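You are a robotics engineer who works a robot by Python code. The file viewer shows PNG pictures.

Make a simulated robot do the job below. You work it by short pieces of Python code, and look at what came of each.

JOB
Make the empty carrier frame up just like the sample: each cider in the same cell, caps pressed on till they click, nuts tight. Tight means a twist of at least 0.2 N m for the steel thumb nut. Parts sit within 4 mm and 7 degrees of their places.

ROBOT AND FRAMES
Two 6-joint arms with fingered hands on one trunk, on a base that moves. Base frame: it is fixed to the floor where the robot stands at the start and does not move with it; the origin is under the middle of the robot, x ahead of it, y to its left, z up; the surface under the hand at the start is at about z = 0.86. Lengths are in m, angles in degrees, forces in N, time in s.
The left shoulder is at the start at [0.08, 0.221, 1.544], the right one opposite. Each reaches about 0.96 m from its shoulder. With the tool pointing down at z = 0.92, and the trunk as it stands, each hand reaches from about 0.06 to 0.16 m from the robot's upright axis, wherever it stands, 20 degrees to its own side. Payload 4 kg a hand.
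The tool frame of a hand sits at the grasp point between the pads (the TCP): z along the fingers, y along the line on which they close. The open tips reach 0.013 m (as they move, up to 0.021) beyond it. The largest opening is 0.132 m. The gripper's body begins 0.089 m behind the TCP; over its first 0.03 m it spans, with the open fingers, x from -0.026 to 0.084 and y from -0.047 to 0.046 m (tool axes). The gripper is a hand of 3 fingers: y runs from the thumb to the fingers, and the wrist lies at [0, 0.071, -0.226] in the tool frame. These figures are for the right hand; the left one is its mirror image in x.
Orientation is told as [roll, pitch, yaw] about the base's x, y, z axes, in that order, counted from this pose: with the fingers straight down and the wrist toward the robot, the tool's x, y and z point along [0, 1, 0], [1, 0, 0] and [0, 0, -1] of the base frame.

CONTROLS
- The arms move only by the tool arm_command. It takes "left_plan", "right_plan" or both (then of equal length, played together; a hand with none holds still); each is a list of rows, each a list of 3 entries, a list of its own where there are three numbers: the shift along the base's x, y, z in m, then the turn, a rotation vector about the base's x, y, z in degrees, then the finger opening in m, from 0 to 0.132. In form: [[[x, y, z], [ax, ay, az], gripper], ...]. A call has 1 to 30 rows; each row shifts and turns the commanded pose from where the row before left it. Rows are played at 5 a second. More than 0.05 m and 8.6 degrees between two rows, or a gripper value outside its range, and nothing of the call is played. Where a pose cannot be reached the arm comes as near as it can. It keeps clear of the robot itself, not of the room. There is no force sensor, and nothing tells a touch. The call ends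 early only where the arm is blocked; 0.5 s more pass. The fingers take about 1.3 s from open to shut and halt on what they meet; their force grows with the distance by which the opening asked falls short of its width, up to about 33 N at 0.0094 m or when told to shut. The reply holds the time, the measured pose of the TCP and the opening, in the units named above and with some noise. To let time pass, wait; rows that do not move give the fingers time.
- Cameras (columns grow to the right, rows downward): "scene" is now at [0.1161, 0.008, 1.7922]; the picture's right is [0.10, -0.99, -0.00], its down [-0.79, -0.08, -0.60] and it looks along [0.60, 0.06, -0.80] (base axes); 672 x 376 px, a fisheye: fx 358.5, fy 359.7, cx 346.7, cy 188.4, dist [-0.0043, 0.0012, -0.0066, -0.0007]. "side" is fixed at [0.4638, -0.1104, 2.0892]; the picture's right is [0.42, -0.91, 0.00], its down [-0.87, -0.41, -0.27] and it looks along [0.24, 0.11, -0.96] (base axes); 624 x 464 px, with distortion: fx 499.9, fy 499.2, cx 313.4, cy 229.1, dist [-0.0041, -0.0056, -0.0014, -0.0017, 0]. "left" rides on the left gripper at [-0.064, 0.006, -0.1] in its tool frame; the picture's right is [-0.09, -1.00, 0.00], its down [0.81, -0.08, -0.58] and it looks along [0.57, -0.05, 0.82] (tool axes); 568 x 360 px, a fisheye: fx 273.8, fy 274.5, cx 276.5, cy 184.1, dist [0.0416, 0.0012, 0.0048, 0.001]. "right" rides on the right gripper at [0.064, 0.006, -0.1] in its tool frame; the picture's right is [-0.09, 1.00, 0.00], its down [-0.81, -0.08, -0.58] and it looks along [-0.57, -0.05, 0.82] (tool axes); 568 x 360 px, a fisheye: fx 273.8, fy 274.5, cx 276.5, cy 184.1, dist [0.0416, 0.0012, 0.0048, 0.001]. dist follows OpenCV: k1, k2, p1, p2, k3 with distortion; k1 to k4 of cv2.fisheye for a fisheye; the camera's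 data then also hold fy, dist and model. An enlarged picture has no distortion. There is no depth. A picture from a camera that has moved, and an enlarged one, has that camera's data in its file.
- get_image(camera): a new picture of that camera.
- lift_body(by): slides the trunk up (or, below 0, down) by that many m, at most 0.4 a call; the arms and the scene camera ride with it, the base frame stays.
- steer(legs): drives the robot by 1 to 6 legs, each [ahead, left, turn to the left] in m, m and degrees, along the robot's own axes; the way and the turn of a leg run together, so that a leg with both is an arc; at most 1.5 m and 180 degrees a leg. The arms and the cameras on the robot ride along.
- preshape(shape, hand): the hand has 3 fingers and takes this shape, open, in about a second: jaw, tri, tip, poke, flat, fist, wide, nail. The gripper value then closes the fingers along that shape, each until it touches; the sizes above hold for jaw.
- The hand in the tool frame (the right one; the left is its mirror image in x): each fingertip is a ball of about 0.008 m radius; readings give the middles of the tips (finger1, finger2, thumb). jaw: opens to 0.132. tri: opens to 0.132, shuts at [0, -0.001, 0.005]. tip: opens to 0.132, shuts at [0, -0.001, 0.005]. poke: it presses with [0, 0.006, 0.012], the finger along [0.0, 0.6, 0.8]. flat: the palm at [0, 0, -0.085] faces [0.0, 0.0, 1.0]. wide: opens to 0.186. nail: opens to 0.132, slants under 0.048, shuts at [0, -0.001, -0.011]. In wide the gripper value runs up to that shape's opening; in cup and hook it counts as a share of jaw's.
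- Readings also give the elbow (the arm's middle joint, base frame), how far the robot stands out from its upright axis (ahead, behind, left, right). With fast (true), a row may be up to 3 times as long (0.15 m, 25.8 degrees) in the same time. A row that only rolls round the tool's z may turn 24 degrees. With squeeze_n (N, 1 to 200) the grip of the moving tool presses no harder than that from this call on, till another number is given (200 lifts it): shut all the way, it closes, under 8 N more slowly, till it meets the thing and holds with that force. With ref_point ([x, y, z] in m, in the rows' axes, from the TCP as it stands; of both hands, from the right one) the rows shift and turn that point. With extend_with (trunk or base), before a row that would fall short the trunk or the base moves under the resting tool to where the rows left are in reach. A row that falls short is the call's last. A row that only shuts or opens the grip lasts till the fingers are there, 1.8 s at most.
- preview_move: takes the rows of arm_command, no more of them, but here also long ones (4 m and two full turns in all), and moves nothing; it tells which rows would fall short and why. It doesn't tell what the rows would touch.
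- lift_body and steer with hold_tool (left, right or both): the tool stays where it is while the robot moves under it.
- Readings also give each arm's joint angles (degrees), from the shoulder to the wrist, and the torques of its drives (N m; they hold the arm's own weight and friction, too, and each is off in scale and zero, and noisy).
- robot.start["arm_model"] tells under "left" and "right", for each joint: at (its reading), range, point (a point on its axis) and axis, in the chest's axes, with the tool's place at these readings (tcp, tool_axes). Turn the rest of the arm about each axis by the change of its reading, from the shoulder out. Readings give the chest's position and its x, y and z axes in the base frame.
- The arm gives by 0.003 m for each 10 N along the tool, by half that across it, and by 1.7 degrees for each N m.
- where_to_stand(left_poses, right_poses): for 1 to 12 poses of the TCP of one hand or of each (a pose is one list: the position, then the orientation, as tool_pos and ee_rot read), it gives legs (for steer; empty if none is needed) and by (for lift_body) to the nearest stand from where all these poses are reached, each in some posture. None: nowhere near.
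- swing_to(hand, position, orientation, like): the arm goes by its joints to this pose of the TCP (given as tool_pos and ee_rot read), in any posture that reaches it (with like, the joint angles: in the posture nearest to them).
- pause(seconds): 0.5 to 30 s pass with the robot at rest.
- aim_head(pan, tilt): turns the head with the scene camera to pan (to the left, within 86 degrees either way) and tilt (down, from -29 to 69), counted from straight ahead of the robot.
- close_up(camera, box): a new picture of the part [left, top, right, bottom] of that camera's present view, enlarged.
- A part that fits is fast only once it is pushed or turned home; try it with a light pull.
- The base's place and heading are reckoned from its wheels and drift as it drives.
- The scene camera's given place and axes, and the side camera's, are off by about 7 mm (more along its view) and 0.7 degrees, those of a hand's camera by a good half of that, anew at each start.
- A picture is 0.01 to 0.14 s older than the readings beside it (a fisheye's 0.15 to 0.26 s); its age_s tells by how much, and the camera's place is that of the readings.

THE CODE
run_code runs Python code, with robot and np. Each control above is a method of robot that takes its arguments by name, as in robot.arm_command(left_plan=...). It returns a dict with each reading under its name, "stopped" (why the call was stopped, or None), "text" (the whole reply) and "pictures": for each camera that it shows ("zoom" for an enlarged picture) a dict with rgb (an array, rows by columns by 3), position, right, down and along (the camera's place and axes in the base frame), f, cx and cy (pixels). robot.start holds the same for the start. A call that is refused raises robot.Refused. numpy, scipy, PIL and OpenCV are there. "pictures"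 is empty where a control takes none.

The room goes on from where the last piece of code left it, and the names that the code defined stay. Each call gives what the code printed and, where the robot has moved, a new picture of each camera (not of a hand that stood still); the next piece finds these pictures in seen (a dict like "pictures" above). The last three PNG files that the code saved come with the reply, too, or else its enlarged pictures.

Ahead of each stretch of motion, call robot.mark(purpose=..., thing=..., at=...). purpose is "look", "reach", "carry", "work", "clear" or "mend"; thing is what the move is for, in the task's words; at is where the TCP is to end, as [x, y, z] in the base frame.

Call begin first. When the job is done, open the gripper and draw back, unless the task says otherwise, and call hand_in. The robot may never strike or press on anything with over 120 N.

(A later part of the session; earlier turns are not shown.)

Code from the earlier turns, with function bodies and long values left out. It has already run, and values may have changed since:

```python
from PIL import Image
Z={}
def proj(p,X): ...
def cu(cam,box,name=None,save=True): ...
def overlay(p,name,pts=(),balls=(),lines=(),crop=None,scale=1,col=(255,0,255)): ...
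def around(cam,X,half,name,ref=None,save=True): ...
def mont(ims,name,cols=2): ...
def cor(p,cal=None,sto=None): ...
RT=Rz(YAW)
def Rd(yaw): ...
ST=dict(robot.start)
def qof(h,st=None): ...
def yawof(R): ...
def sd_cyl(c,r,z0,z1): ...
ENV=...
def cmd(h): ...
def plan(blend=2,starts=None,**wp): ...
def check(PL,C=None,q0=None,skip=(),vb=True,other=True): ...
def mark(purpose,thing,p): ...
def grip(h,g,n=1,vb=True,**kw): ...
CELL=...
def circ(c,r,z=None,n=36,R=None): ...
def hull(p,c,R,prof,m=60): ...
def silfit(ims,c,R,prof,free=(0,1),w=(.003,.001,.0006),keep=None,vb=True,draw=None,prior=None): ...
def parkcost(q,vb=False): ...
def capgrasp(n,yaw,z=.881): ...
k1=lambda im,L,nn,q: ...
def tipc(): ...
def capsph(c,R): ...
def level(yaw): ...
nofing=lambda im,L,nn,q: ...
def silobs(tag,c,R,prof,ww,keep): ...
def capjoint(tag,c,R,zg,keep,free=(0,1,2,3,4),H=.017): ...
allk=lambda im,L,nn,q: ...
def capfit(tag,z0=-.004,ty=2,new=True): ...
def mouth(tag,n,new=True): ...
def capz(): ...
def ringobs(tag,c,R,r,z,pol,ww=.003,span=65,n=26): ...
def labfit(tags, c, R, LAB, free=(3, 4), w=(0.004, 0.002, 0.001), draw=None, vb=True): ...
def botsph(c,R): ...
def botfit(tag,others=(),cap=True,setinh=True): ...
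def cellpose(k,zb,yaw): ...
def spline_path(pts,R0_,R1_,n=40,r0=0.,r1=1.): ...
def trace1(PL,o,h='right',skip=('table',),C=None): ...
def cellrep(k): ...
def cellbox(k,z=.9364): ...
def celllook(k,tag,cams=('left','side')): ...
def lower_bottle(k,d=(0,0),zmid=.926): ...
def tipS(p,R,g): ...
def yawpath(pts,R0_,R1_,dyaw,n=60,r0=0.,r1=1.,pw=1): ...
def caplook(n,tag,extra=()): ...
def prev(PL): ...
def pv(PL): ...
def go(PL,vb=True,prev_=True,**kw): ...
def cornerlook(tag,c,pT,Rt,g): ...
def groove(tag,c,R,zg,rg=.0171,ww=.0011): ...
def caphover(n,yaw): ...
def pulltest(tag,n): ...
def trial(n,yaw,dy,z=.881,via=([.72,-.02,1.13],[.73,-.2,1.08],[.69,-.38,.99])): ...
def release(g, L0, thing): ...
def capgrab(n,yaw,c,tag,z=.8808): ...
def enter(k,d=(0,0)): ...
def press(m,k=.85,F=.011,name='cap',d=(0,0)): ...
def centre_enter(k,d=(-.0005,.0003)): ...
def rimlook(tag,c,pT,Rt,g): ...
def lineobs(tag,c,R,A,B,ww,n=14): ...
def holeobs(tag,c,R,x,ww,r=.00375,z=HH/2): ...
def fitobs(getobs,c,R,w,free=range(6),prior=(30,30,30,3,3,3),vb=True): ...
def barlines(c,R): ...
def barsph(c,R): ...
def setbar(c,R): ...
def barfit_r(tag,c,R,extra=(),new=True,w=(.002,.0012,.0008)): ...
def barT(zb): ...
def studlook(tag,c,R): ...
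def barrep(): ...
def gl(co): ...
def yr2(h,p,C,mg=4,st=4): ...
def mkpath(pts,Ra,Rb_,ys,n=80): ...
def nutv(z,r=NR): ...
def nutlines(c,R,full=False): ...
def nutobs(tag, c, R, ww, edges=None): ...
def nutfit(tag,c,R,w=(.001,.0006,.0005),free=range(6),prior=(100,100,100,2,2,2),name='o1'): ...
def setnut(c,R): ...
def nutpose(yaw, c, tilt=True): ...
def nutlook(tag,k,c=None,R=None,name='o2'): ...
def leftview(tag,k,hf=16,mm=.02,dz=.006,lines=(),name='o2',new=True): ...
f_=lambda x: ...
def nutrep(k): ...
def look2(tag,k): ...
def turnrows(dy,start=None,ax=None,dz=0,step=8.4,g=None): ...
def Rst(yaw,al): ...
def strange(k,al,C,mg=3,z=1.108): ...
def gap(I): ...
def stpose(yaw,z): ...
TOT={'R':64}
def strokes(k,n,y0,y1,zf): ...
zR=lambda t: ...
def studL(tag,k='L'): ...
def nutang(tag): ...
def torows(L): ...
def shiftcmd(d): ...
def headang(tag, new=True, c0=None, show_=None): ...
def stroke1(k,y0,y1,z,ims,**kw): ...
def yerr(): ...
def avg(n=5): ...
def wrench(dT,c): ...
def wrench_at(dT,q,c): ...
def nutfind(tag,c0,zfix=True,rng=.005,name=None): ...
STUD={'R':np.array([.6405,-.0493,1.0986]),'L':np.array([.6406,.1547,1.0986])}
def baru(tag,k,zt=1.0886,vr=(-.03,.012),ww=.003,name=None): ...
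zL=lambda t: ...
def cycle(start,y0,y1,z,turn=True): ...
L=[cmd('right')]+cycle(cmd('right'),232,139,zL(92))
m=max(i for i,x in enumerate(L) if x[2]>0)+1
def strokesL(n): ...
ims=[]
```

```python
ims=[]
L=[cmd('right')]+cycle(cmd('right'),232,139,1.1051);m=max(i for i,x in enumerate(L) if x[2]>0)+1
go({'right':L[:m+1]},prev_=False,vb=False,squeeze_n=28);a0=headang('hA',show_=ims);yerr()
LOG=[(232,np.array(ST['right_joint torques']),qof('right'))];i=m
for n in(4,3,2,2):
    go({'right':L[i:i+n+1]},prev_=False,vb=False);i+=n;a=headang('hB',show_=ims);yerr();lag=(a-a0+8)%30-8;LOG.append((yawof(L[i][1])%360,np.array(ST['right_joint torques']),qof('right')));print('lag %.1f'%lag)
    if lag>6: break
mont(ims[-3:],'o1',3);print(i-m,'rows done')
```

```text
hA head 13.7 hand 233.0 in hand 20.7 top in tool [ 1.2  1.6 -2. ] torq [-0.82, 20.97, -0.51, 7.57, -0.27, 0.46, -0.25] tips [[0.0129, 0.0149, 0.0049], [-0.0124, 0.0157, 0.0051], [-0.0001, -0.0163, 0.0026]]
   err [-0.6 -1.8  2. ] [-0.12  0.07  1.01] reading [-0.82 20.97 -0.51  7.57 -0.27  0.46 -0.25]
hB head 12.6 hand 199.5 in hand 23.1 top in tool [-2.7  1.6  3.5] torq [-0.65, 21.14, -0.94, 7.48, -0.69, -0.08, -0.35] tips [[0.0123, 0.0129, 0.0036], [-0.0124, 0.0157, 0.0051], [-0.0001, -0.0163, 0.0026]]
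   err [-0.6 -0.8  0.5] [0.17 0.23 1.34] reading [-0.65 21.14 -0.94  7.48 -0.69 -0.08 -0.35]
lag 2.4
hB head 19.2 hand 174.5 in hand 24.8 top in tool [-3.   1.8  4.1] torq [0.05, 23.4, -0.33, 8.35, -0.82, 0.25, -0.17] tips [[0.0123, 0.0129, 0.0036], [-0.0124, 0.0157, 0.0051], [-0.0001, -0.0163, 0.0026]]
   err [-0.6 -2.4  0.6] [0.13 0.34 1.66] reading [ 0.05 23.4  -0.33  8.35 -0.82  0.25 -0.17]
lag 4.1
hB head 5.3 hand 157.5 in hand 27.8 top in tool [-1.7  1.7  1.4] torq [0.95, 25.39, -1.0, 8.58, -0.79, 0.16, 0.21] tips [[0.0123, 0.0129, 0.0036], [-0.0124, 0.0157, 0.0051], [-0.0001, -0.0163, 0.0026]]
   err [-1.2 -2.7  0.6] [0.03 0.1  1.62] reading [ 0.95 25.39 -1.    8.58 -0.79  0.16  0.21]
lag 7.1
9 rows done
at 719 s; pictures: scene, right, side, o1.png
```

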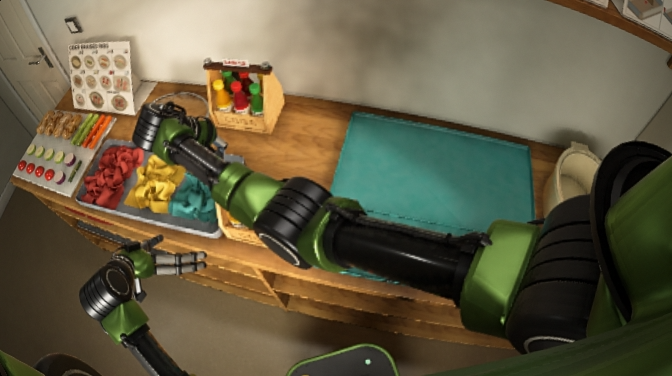

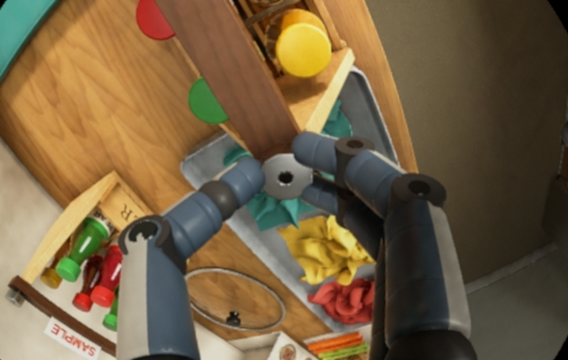

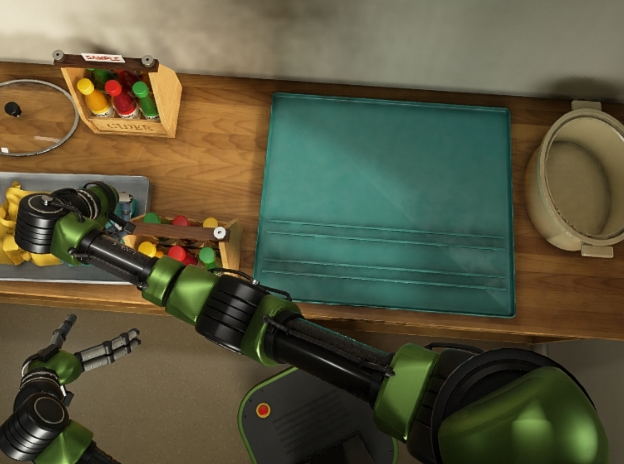

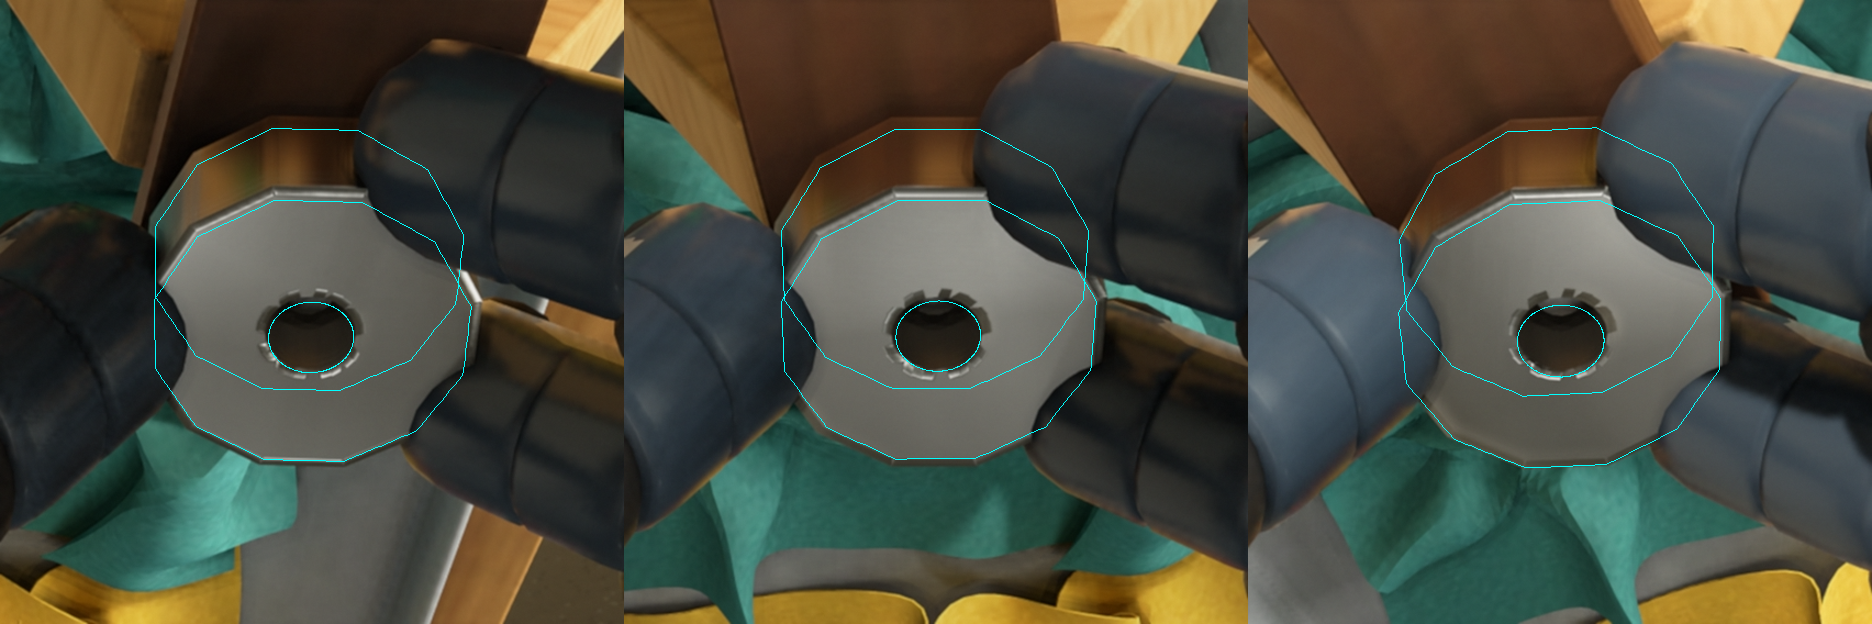

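```python
ims=[]
go({'right':L[i:]},prev_=False,vb=False);TOT['L']+=93;a=headang('hB',show_=ims);yerr();T1=np.array(ST['right_joint torques']);TL,EL=avg(4);headang('hC',show_=ims)
b139=np.mean([[.31,26.52,-1.69,7.46,-.62,.51,.22],[-.24,25.6,-1.12,8.62,-.79,.65,.16],[-1.27,24.61,-.84,7.64,-.52,.55,.05]],0)
wrench_at(TL-b139,qof('right'),np.r_[STUD['L'][:2],1.1])
around('side',RT@STUD['R'],14,'siNR2',save=False);cR,aR,I2=nutfind('siNR2',np.r_[STUD['R'][:2],1.1037]);mont(ims+[I2],'o1',3)
```

```text
hB head 21.5 hand 140.8 in hand 0.7 top in tool [ 0.9  1.9 -1.8] torq [0.56, 27.34, -1.81, 9.1, -0.74, 0.03, 0.17] tips [[0.0123, 0.0129, 0.0036], [-0.0124, 0.0157, 0.0051], [-0.0001, -0.0163, 0.0026]]
   err [-1.3 -2.1  0.6] [0.08 0.27 1.79] reading [ 0.56 27.34 -1.81  9.1  -0.74  0.03  0.17]
[[-0.5  27.92 -0.82  9.63 -0.98  0.14  0.34]
 [ 0.03 28.52 -1.69  7.75 -0.92  0.3   0.26]
 [-0.09 28.32 -1.23  8.48 -0.86  0.13  0.32]
 [-0.78 28.86 -1.48  8.97 -1.02  0.14  0.38]]
[[-1.28 -2.1   0.57  0.11  0.29  1.83]
 [-1.28 -2.08  0.57  0.11  0.29  1.85]
 [-1.28 -2.08  0.57  0.12  0.29  1.85]
 [-1.28 -2.08  0.57  0.11  0.29  1.84]]
mean [-0.34 28.4  -1.3   8.71 -0.94  0.18  0.33] [-1.28 -2.09  0.57  0.11  0.29  1.84]
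hC head 21.9 hand 140.8 in hand 1.1 top in tool [ 0.9  2.  -1.7] torq [-0.78, 28.86, -1.48, 8.97, -1.02, 0.14, 0.38] tips [[0.0123, 0.0129, 0.0036], [-0.0124, 0.0157, 0.0051], [-0.0001, -0.0163, 0.0026]]
force [-0.3 -0.6  4.2] moment [-0.01 -0.01 -0.3 ] +- 0.07 res [ 0.6 -0.6  0.9  0.3  0.  -0.1]
siNR2 top centre [ 0.6403 -0.0487  1.1037] angle 0.3
at 722 s; pictures: scene, right, side, o1.png
```

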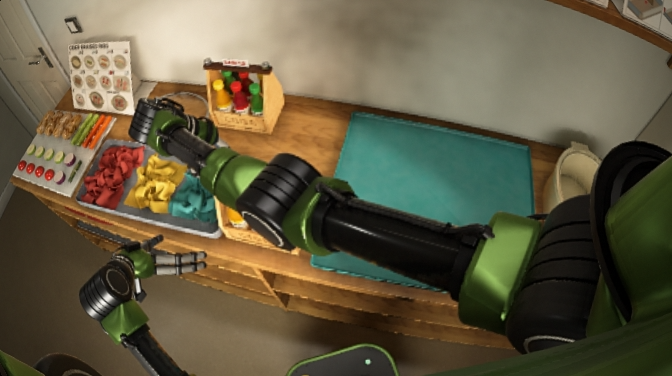

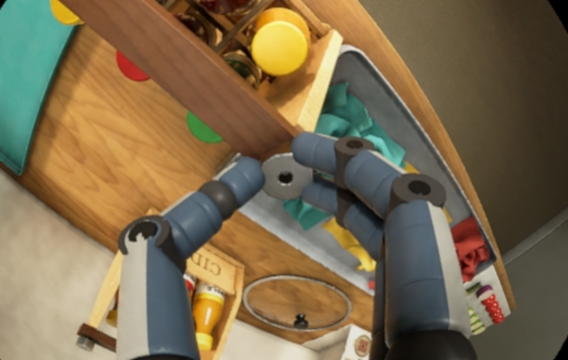

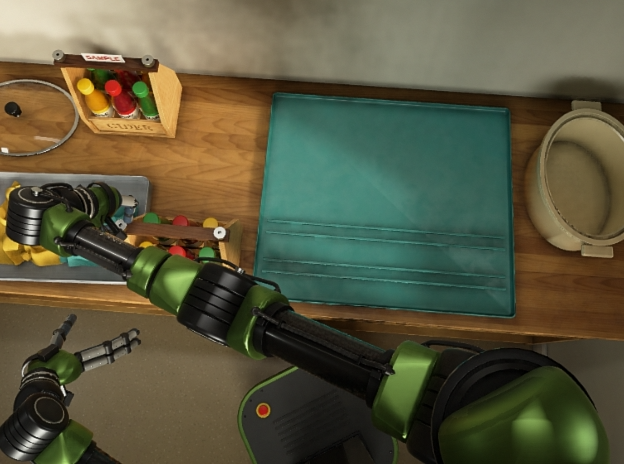

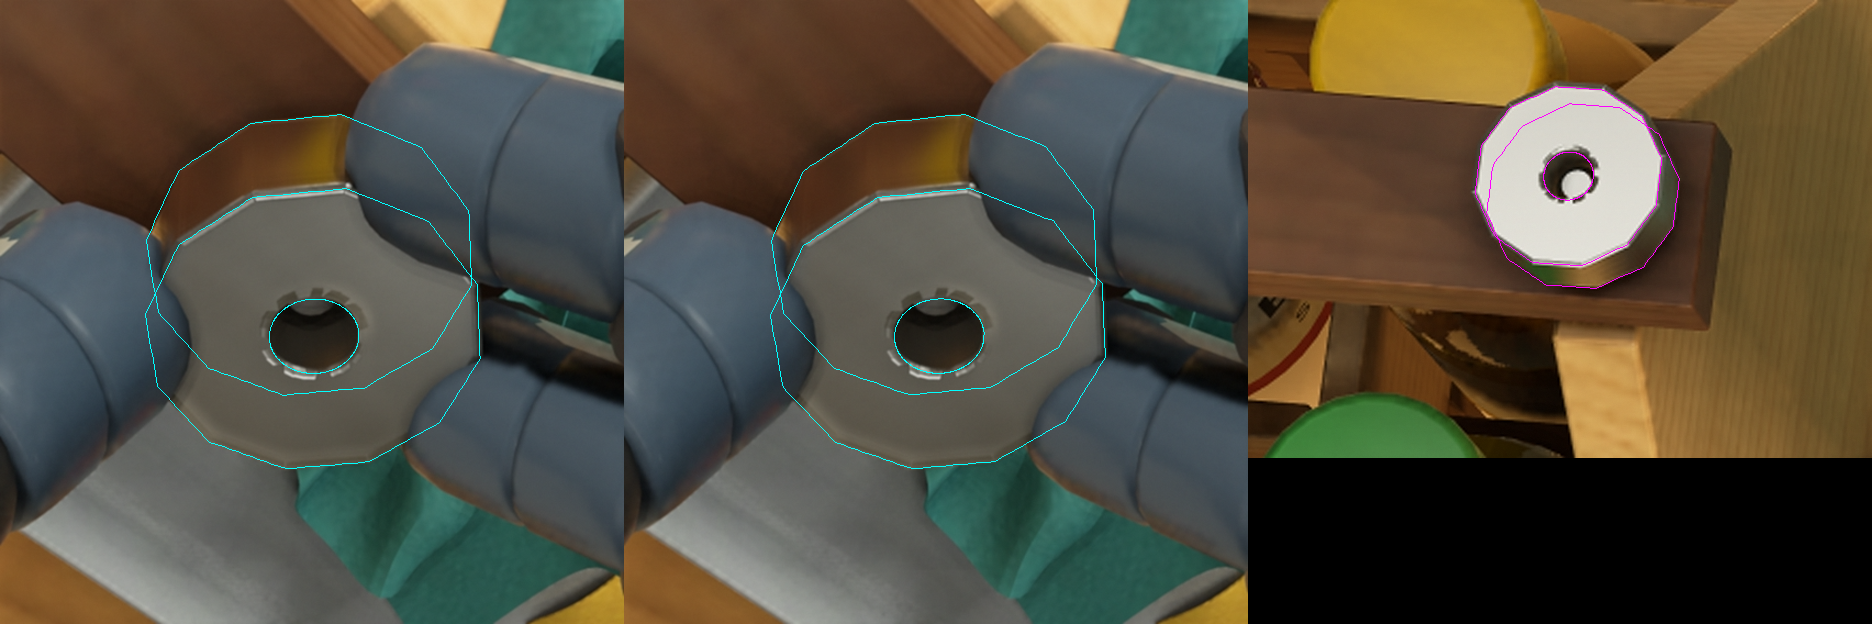

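```python
mark('clear','steel thumb nut',cmd('right')[0]+[0,0,.03])
grip('right',.040,vb=False);T0L,E0L=avg(4);ims=[];headang('hE',show_=ims);ims[0].save('o1.png');print((TL-T0L).round(2),(EL-E0L).round(2),'twist by give %.2f'%((EL-E0L)[5]/1.7))
wrench_at(TL-T0L,qof('right'),np.r_[STUD['L'][:2],1.1])
```

```text
[[-0.8  23.32 -1.39  7.35 -0.64 -0.04 -0.23]
 [ 0.2  24.46 -1.19  7.23 -0.57 -0.11 -0.22]
 [ 0.2  24.66 -2.    6.56 -0.45  0.02 -0.24]
 [-0.07 23.49 -0.81  6.94 -0.58 -0.01 -0.17]]
[[-0.57 -1.77 -0.4   0.02  0.28  1.17]
 [-0.57 -1.77 -0.4   0.02  0.28  1.17]
 [-0.57 -1.77 -0.4   0.02  0.28  1.17]
 [-0.57 -1.77 -0.4   0.02  0.28  1.17]]
mean [-0.12 23.98 -1.35  7.02 -0.56 -0.04 -0.22] [-0.57 -1.77 -0.4   0.02  0.28  1.17]
hE head 23.0 hand 140.2 in hand 2.9 top in tool [ 2.1  1.8 -1.7] torq [-0.07, 23.49, -0.81, 6.94, -0.58, -0.01, -0.17] tips [[0.0122, 0.0279, 0.0054], [-0.0119, 0.0277, 0.005], [0.0002, -0.0286, 0.0044]]
[-0.22  4.42  0.04  1.69 -0.38  0.21  0.54] [-0.71 -0.32  0.97  0.09  0.01  0.67] twist by give 0.39
force [0.9 2.2 4.7] moment [-0.01 -0.02 -0.39] +- 0.07 res [ 1.2 -0.5  1.1  0.6  0.  -0.2]
at 726 s; pictures: scene, right, side, o1.png
```

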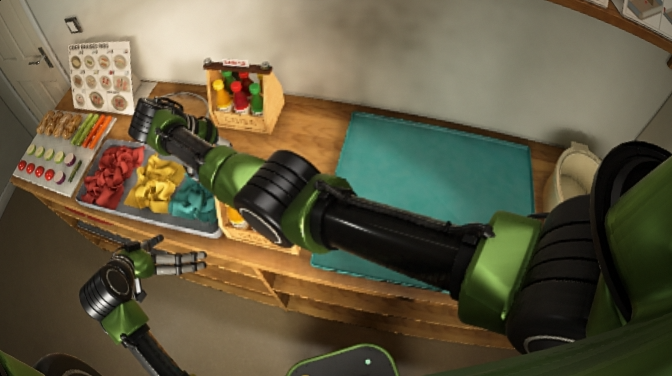

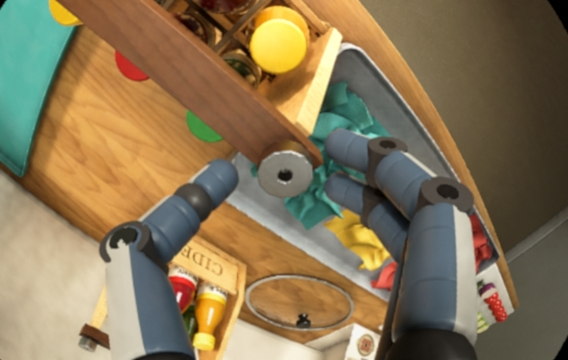

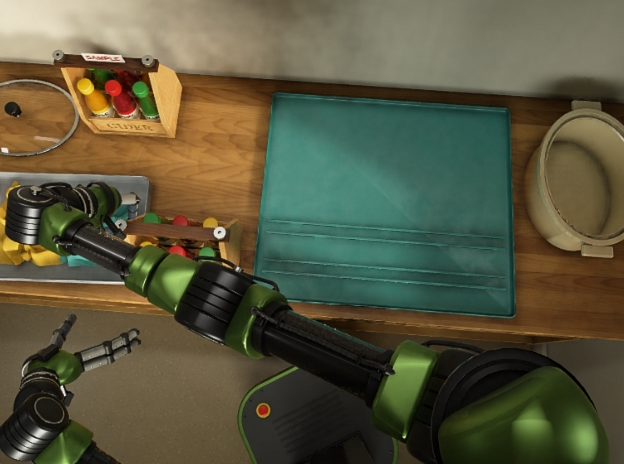

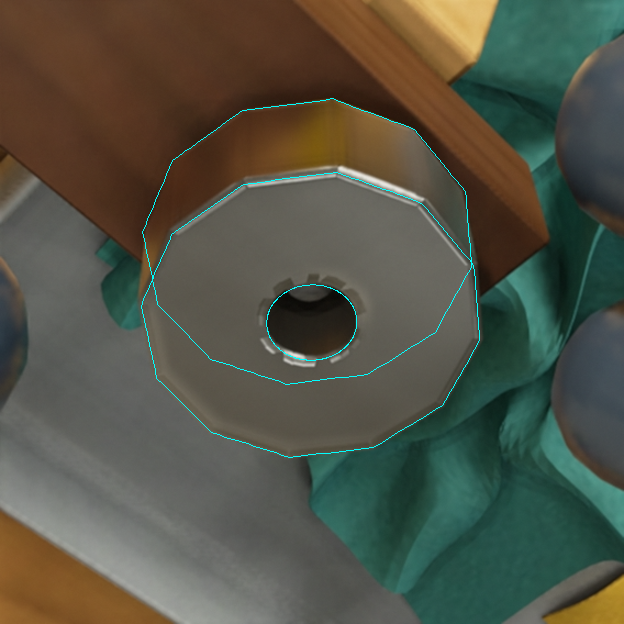

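```python
ENV['nutL']=sd_cyl(STUD['L'][:2],.013,1.089,1.1045)
pc,Rc,g=cmd('right');pe=np.array([.72,-.27,1.15])
pts=[pc+[0,0,.032],[.665,.10,1.165],[.71,-.08,1.17],pe]
path=mkpath(pts,Rd(143),Rd(180),[143,160,178,180])
PL=plan(blend=2,right=[dict(p=pts[0],R=Rd(143),v=.45),dict(path=path,g=.132)])
o=check(PL,skip=('table','wallL','handle'));trace1(PL,o,skip=('table','wallL'))
if o['right']['mg'][0]>3 and o['right']['cl'][0]>.003 and pv(PL):
    mark('clear','steel thumb nut',pe);go(PL)
```

```text
right rows 14 margin (8.9, 3.5, 'j4') clear (0.007, 'nutL', 23, 0.0) maxstep 14 q [   1.    4.  129.  -18.  -97. -159.]
arm-arm [ 0.1502 23.      3.      0.    ]
0 [0.641 0.155 1.105] yaw 139 g 0.040 6.7 handle 23 zmin 1.092
1 [0.641 0.155 1.11 ] yaw 140 g 0.040 7.1 nutL 23 zmin 1.098
2 [0.642 0.154 1.124] yaw 142 g 0.040 14.2 nutL 23 zmin 1.112
3 [0.646 0.145 1.141] yaw 147 g 0.044 25.1 nutL 15 zmin 1.129
4 [0.656 0.122 1.155] yaw 154 g 0.052 37.9 nutL 15 zmin 1.142
5 [0.669 0.088 1.166] yaw 161 g 0.061 56.7 nutL 15 zmin 1.154
6 [0.682 0.046 1.173] yaw 168 g 0.070 71.5 handle 7 zmin 1.161
7 [0.694 0.002 1.174] yaw 173 g 0.079 65.6 nutR 7 zmin 1.160
8 [ 0.703 -0.043  1.173] yaw 176 g 0.088 55.6 nutR 7 zmin 1.142
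9 [ 0.711 -0.088  1.169] yaw 178 g 0.097 54.0 nutR 15 zmin 1.128
10 [ 0.716 -0.133  1.165] yaw 179 g 0.105 72.8 nutR 15 zmin 1.116
11 [ 0.718 -0.179  1.16 ] yaw 179 g 0.114 107.5 nutR 15 zmin 1.106
12 [ 0.72  -0.224  1.155] yaw 180 g 0.123 148.0 nutR 15 zmin 1.099
13 [ 0.72  -0.258  1.151] yaw 180 g 0.130 179.4 nutR 15 zmin 1.095
14 [ 0.72 -0.27  1.15] yaw 180 g 0.132 190.9 nutR 15 zmin 1.094
right p [ 0.7193 -0.2708  1.1523] yaw -178.9 z [-0.001  0.002 -1.   ] err mm [-0.7 -0.8  2.3] deg [0.1 0.1 1.1] g 0.132 q [   1.6    4.4  129.1  -17.6  -96.6 -159.8]
at 730 s; pictures: scene, right, side
```

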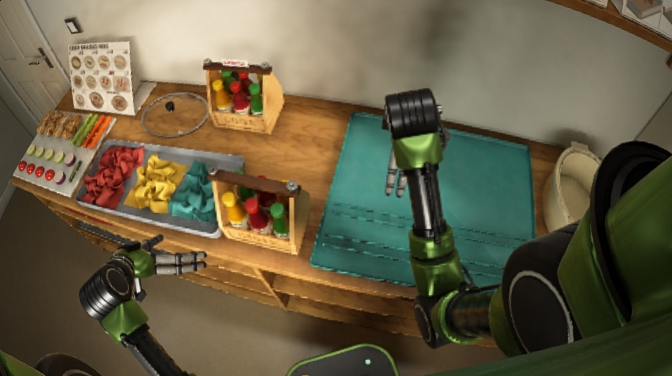

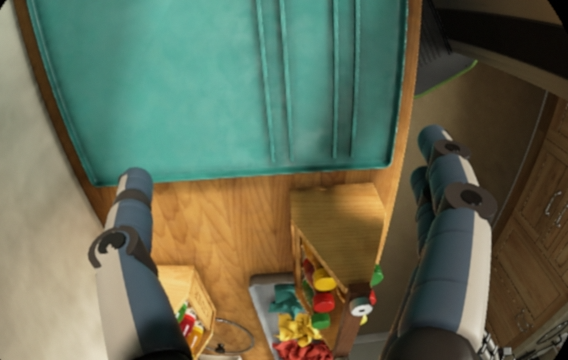

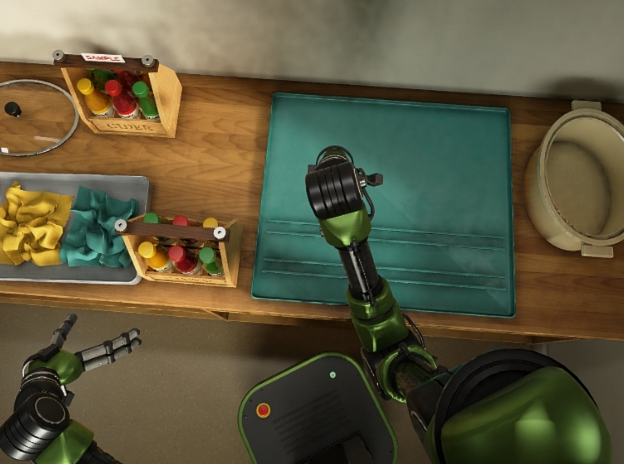

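```python
A=cu('side',[105,195,255,300],'finA',False);B=cu('side',[40,40,190,145],'finB',False)
f2=lambda P,w=950,rot=0:Image.fromarray(P['rgb']).rotate(rot).resize((w,int(w*P['rgb'].shape[0]/P['rgb'].shape[1])),Image.BICUBIC)
mont([f2(A),f2(B)],'o1')
A=cu('left',[135,0,365,230],'finC',False);B=cu('left',[295,140,415,270],'finD',False)
mont([f2(A,950,180),f2(B,880,180)],'o2')
Ia=leftview('finR','R',hf=22,mm=.022,dz=-.008,name=None)[0];Ib=leftview('finL','L',hf=26,mm=.022,dz=-.008,name=None)[0];mont([Ib,Ia],'o3')
```

```text
cam [0.317 0.174 1.134] dist 0.393 look [ 0.823 -0.569  0.   ] right [-0.569 -0.823  0.   ]
cam [0.317 0.174 1.134] dist 0.324 look [ 0.998 -0.061  0.   ] right [-0.061 -0.998  0.   ]
at 730 s; pictures: o1.png, o2.png, o3.png
```

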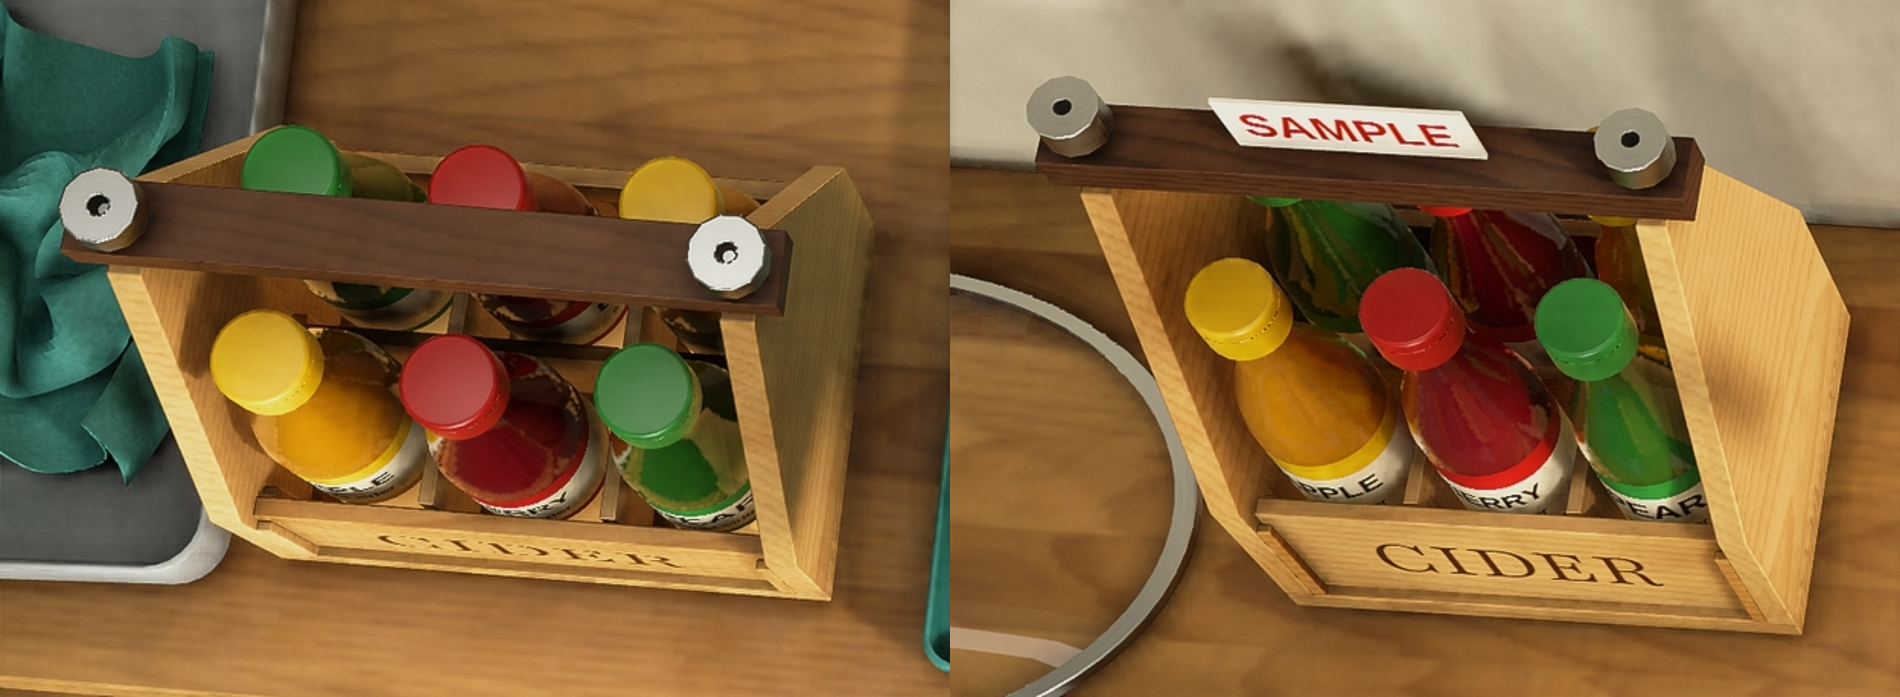

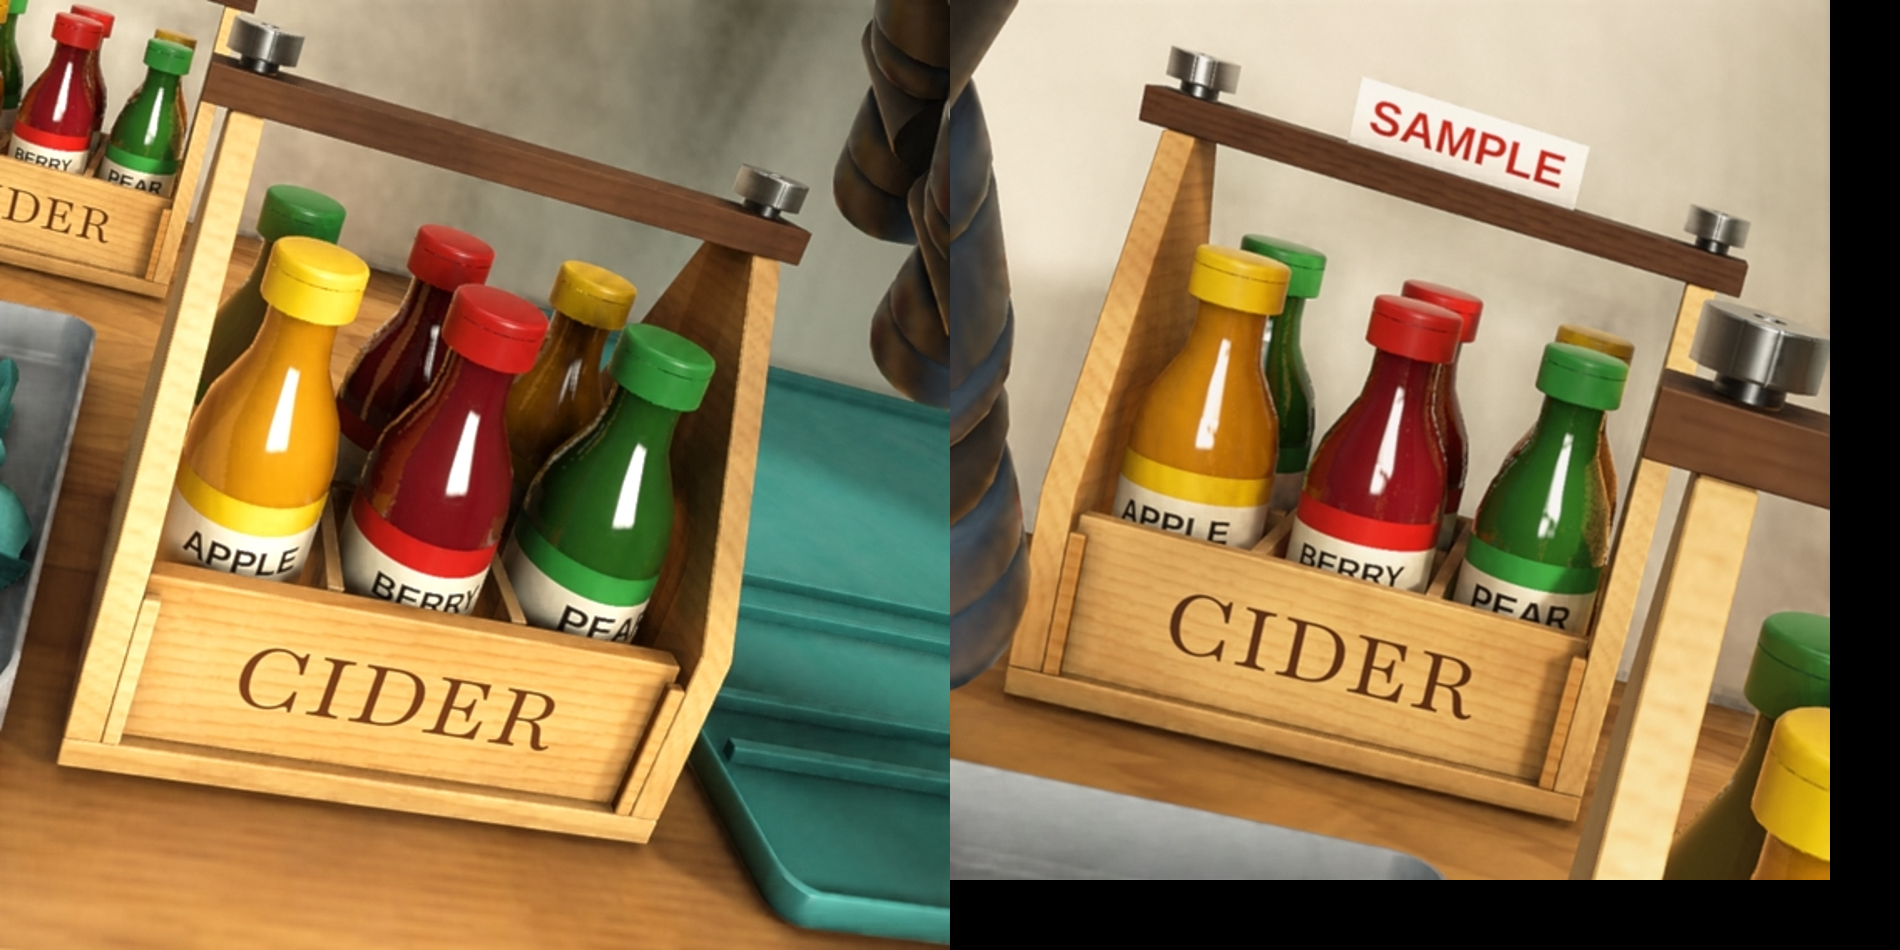

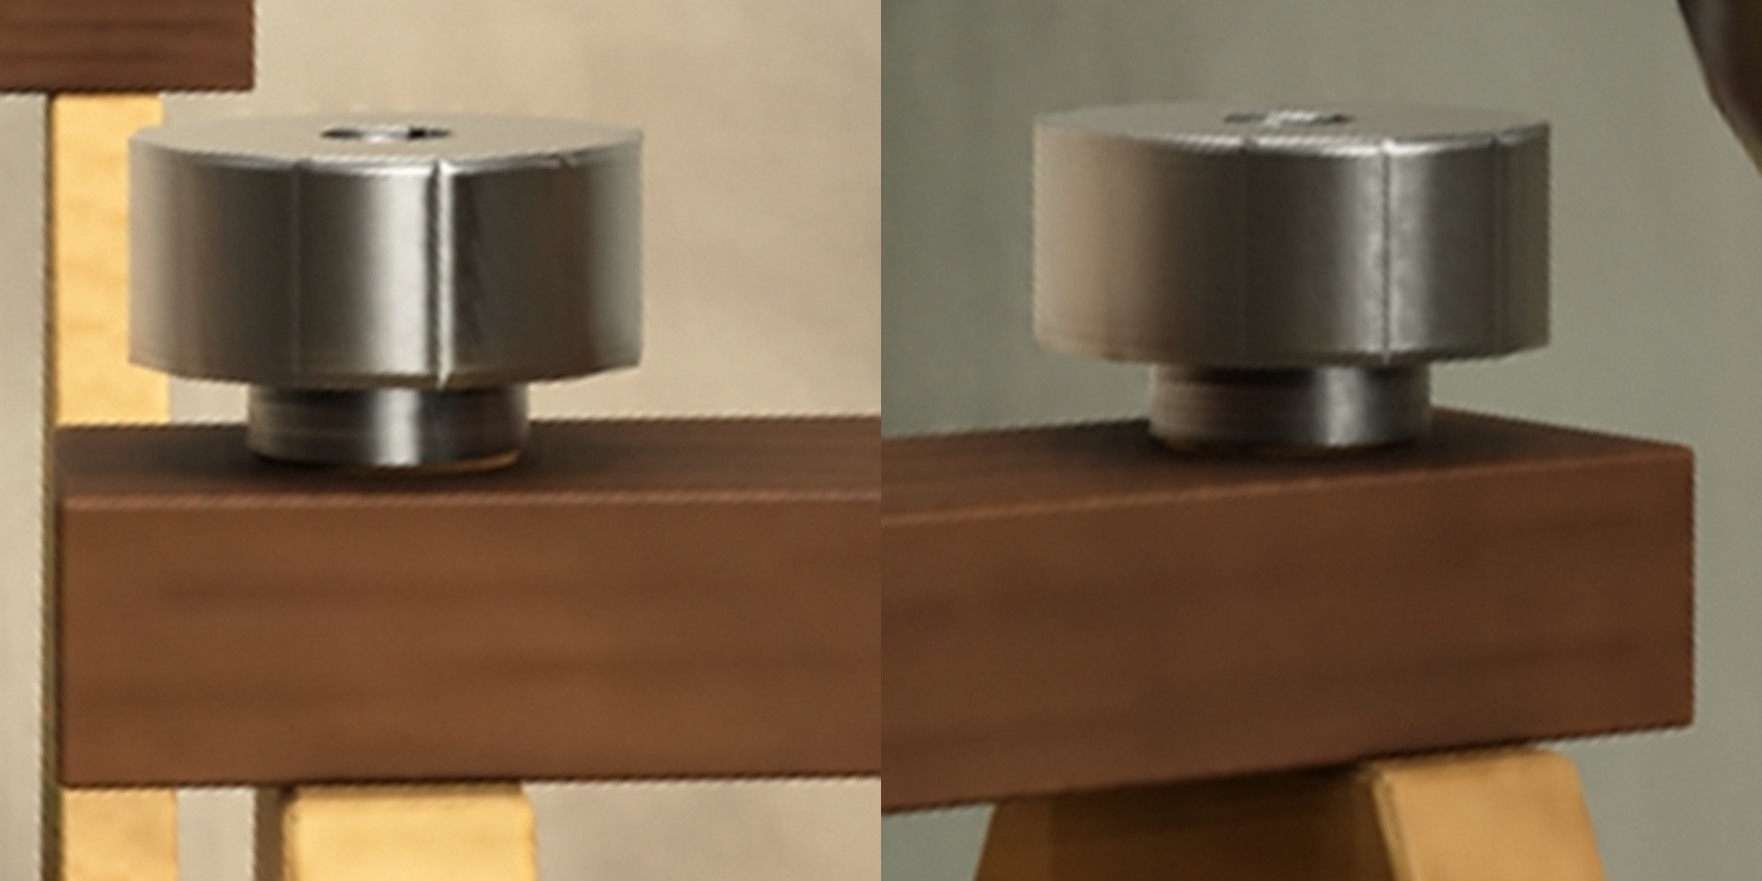

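```python
print(CELL)
ims=[]
for k in 'RL':
    around('side',RT@STUD[k],14,'siF'+k,save=False);c_,a_,I=nutfind('siF'+k,np.r_[STUD[k][:2],1.1037]);globals()['f'+k]=c_
sh=(fR+fL)[:2]/2-np.array([.6399,.05135]);print('frame shift mm',(sh*1000).round(1),'turn deg %.2f'%np.degrees(np.arctan2(-(fL-fR)[0],(fL-fR)[1])))
for k,c in CELL.items():
    c=np.r_[np.array(c)[:2]+sh,1.040];t='siC'+k;around('side',RT@c,17,t,save=False);P=cor(Z[t]);u,v=proj(P,RT@c)[0];h=P['f']/np.linalg.norm(RT@c-P['position'])*.026
    ims.append(overlay(P,None,lines=[circ(c,.0165,1.039),circ(c,.0205,1.039),circ(c,.0005,1.040)],crop=(int(u-h),int(v-h),int(u+h),int(v+h)),scale=240/h,col=(0,255,255)))
print(list(CELL));mont(ims,'o1',3)
```

```text
{'FL': array([0.6056, 0.1169]), 'FM': array([0.6056, 0.0509]), 'FR': array([ 0.6056, -0.0151]), 'BL': array([0.6722, 0.1169]), 'BM': array([0.6722, 0.0509]), 'BR': array([ 0.6722, -0.0151])}
siFR top centre [ 0.6404 -0.0487  1.1037] angle 0.3
siFL top centre [0.6406 0.1554 1.1037] angle 23.5
frame shift mm [0.6 2. ] turn deg -0.06
['FL', 'FM', 'FR', 'BL', 'BM', 'BR']
at 730 s; pictures: o1.png
```

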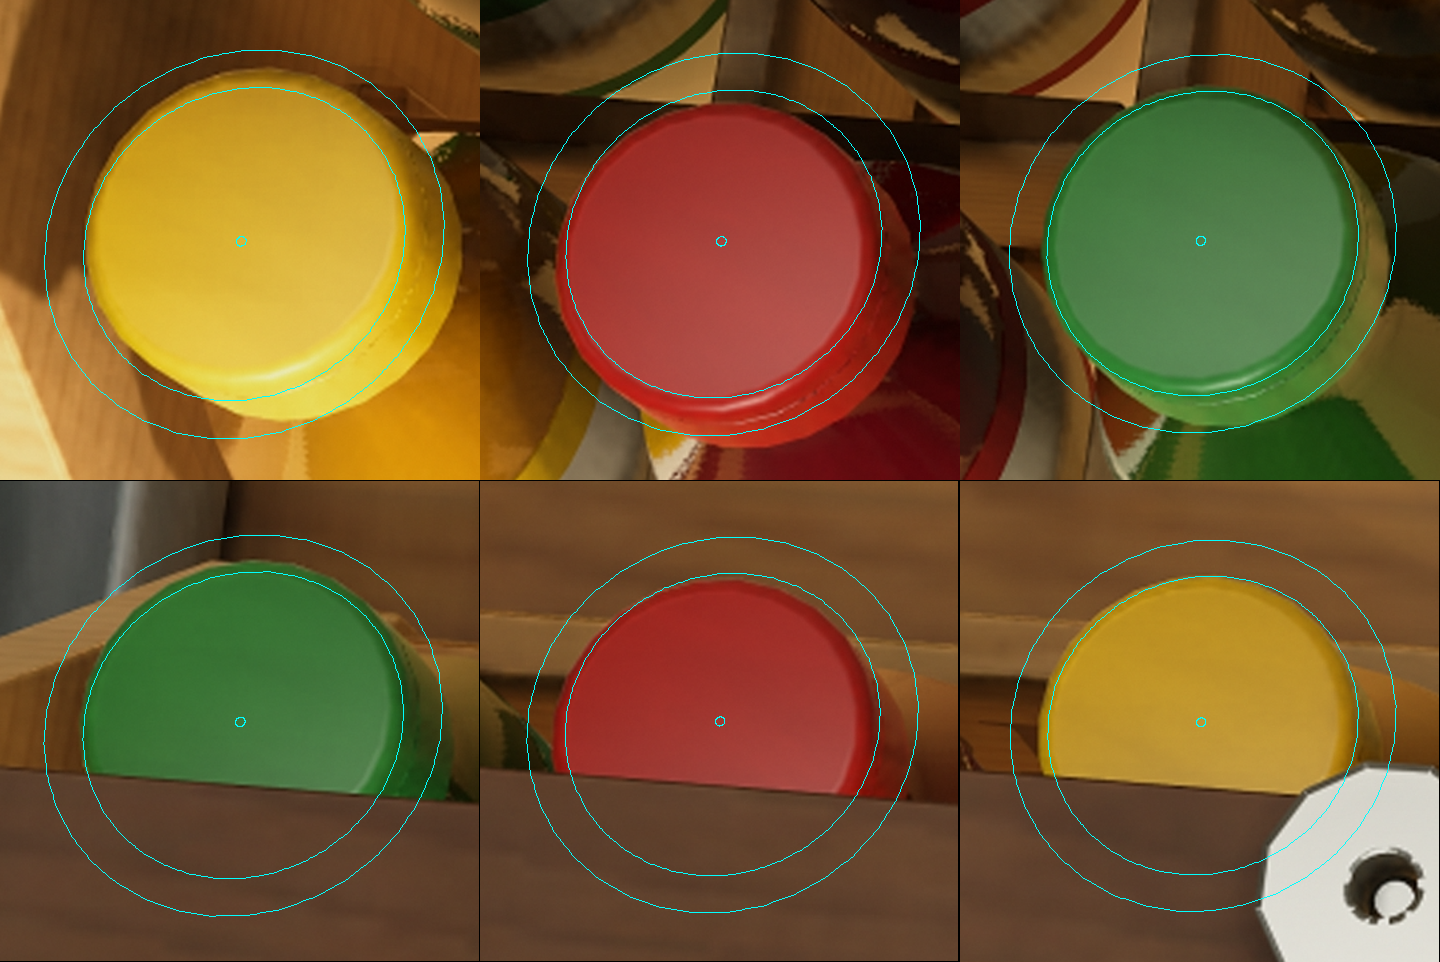

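Request:
hand_in()

```text
Handed in.
```

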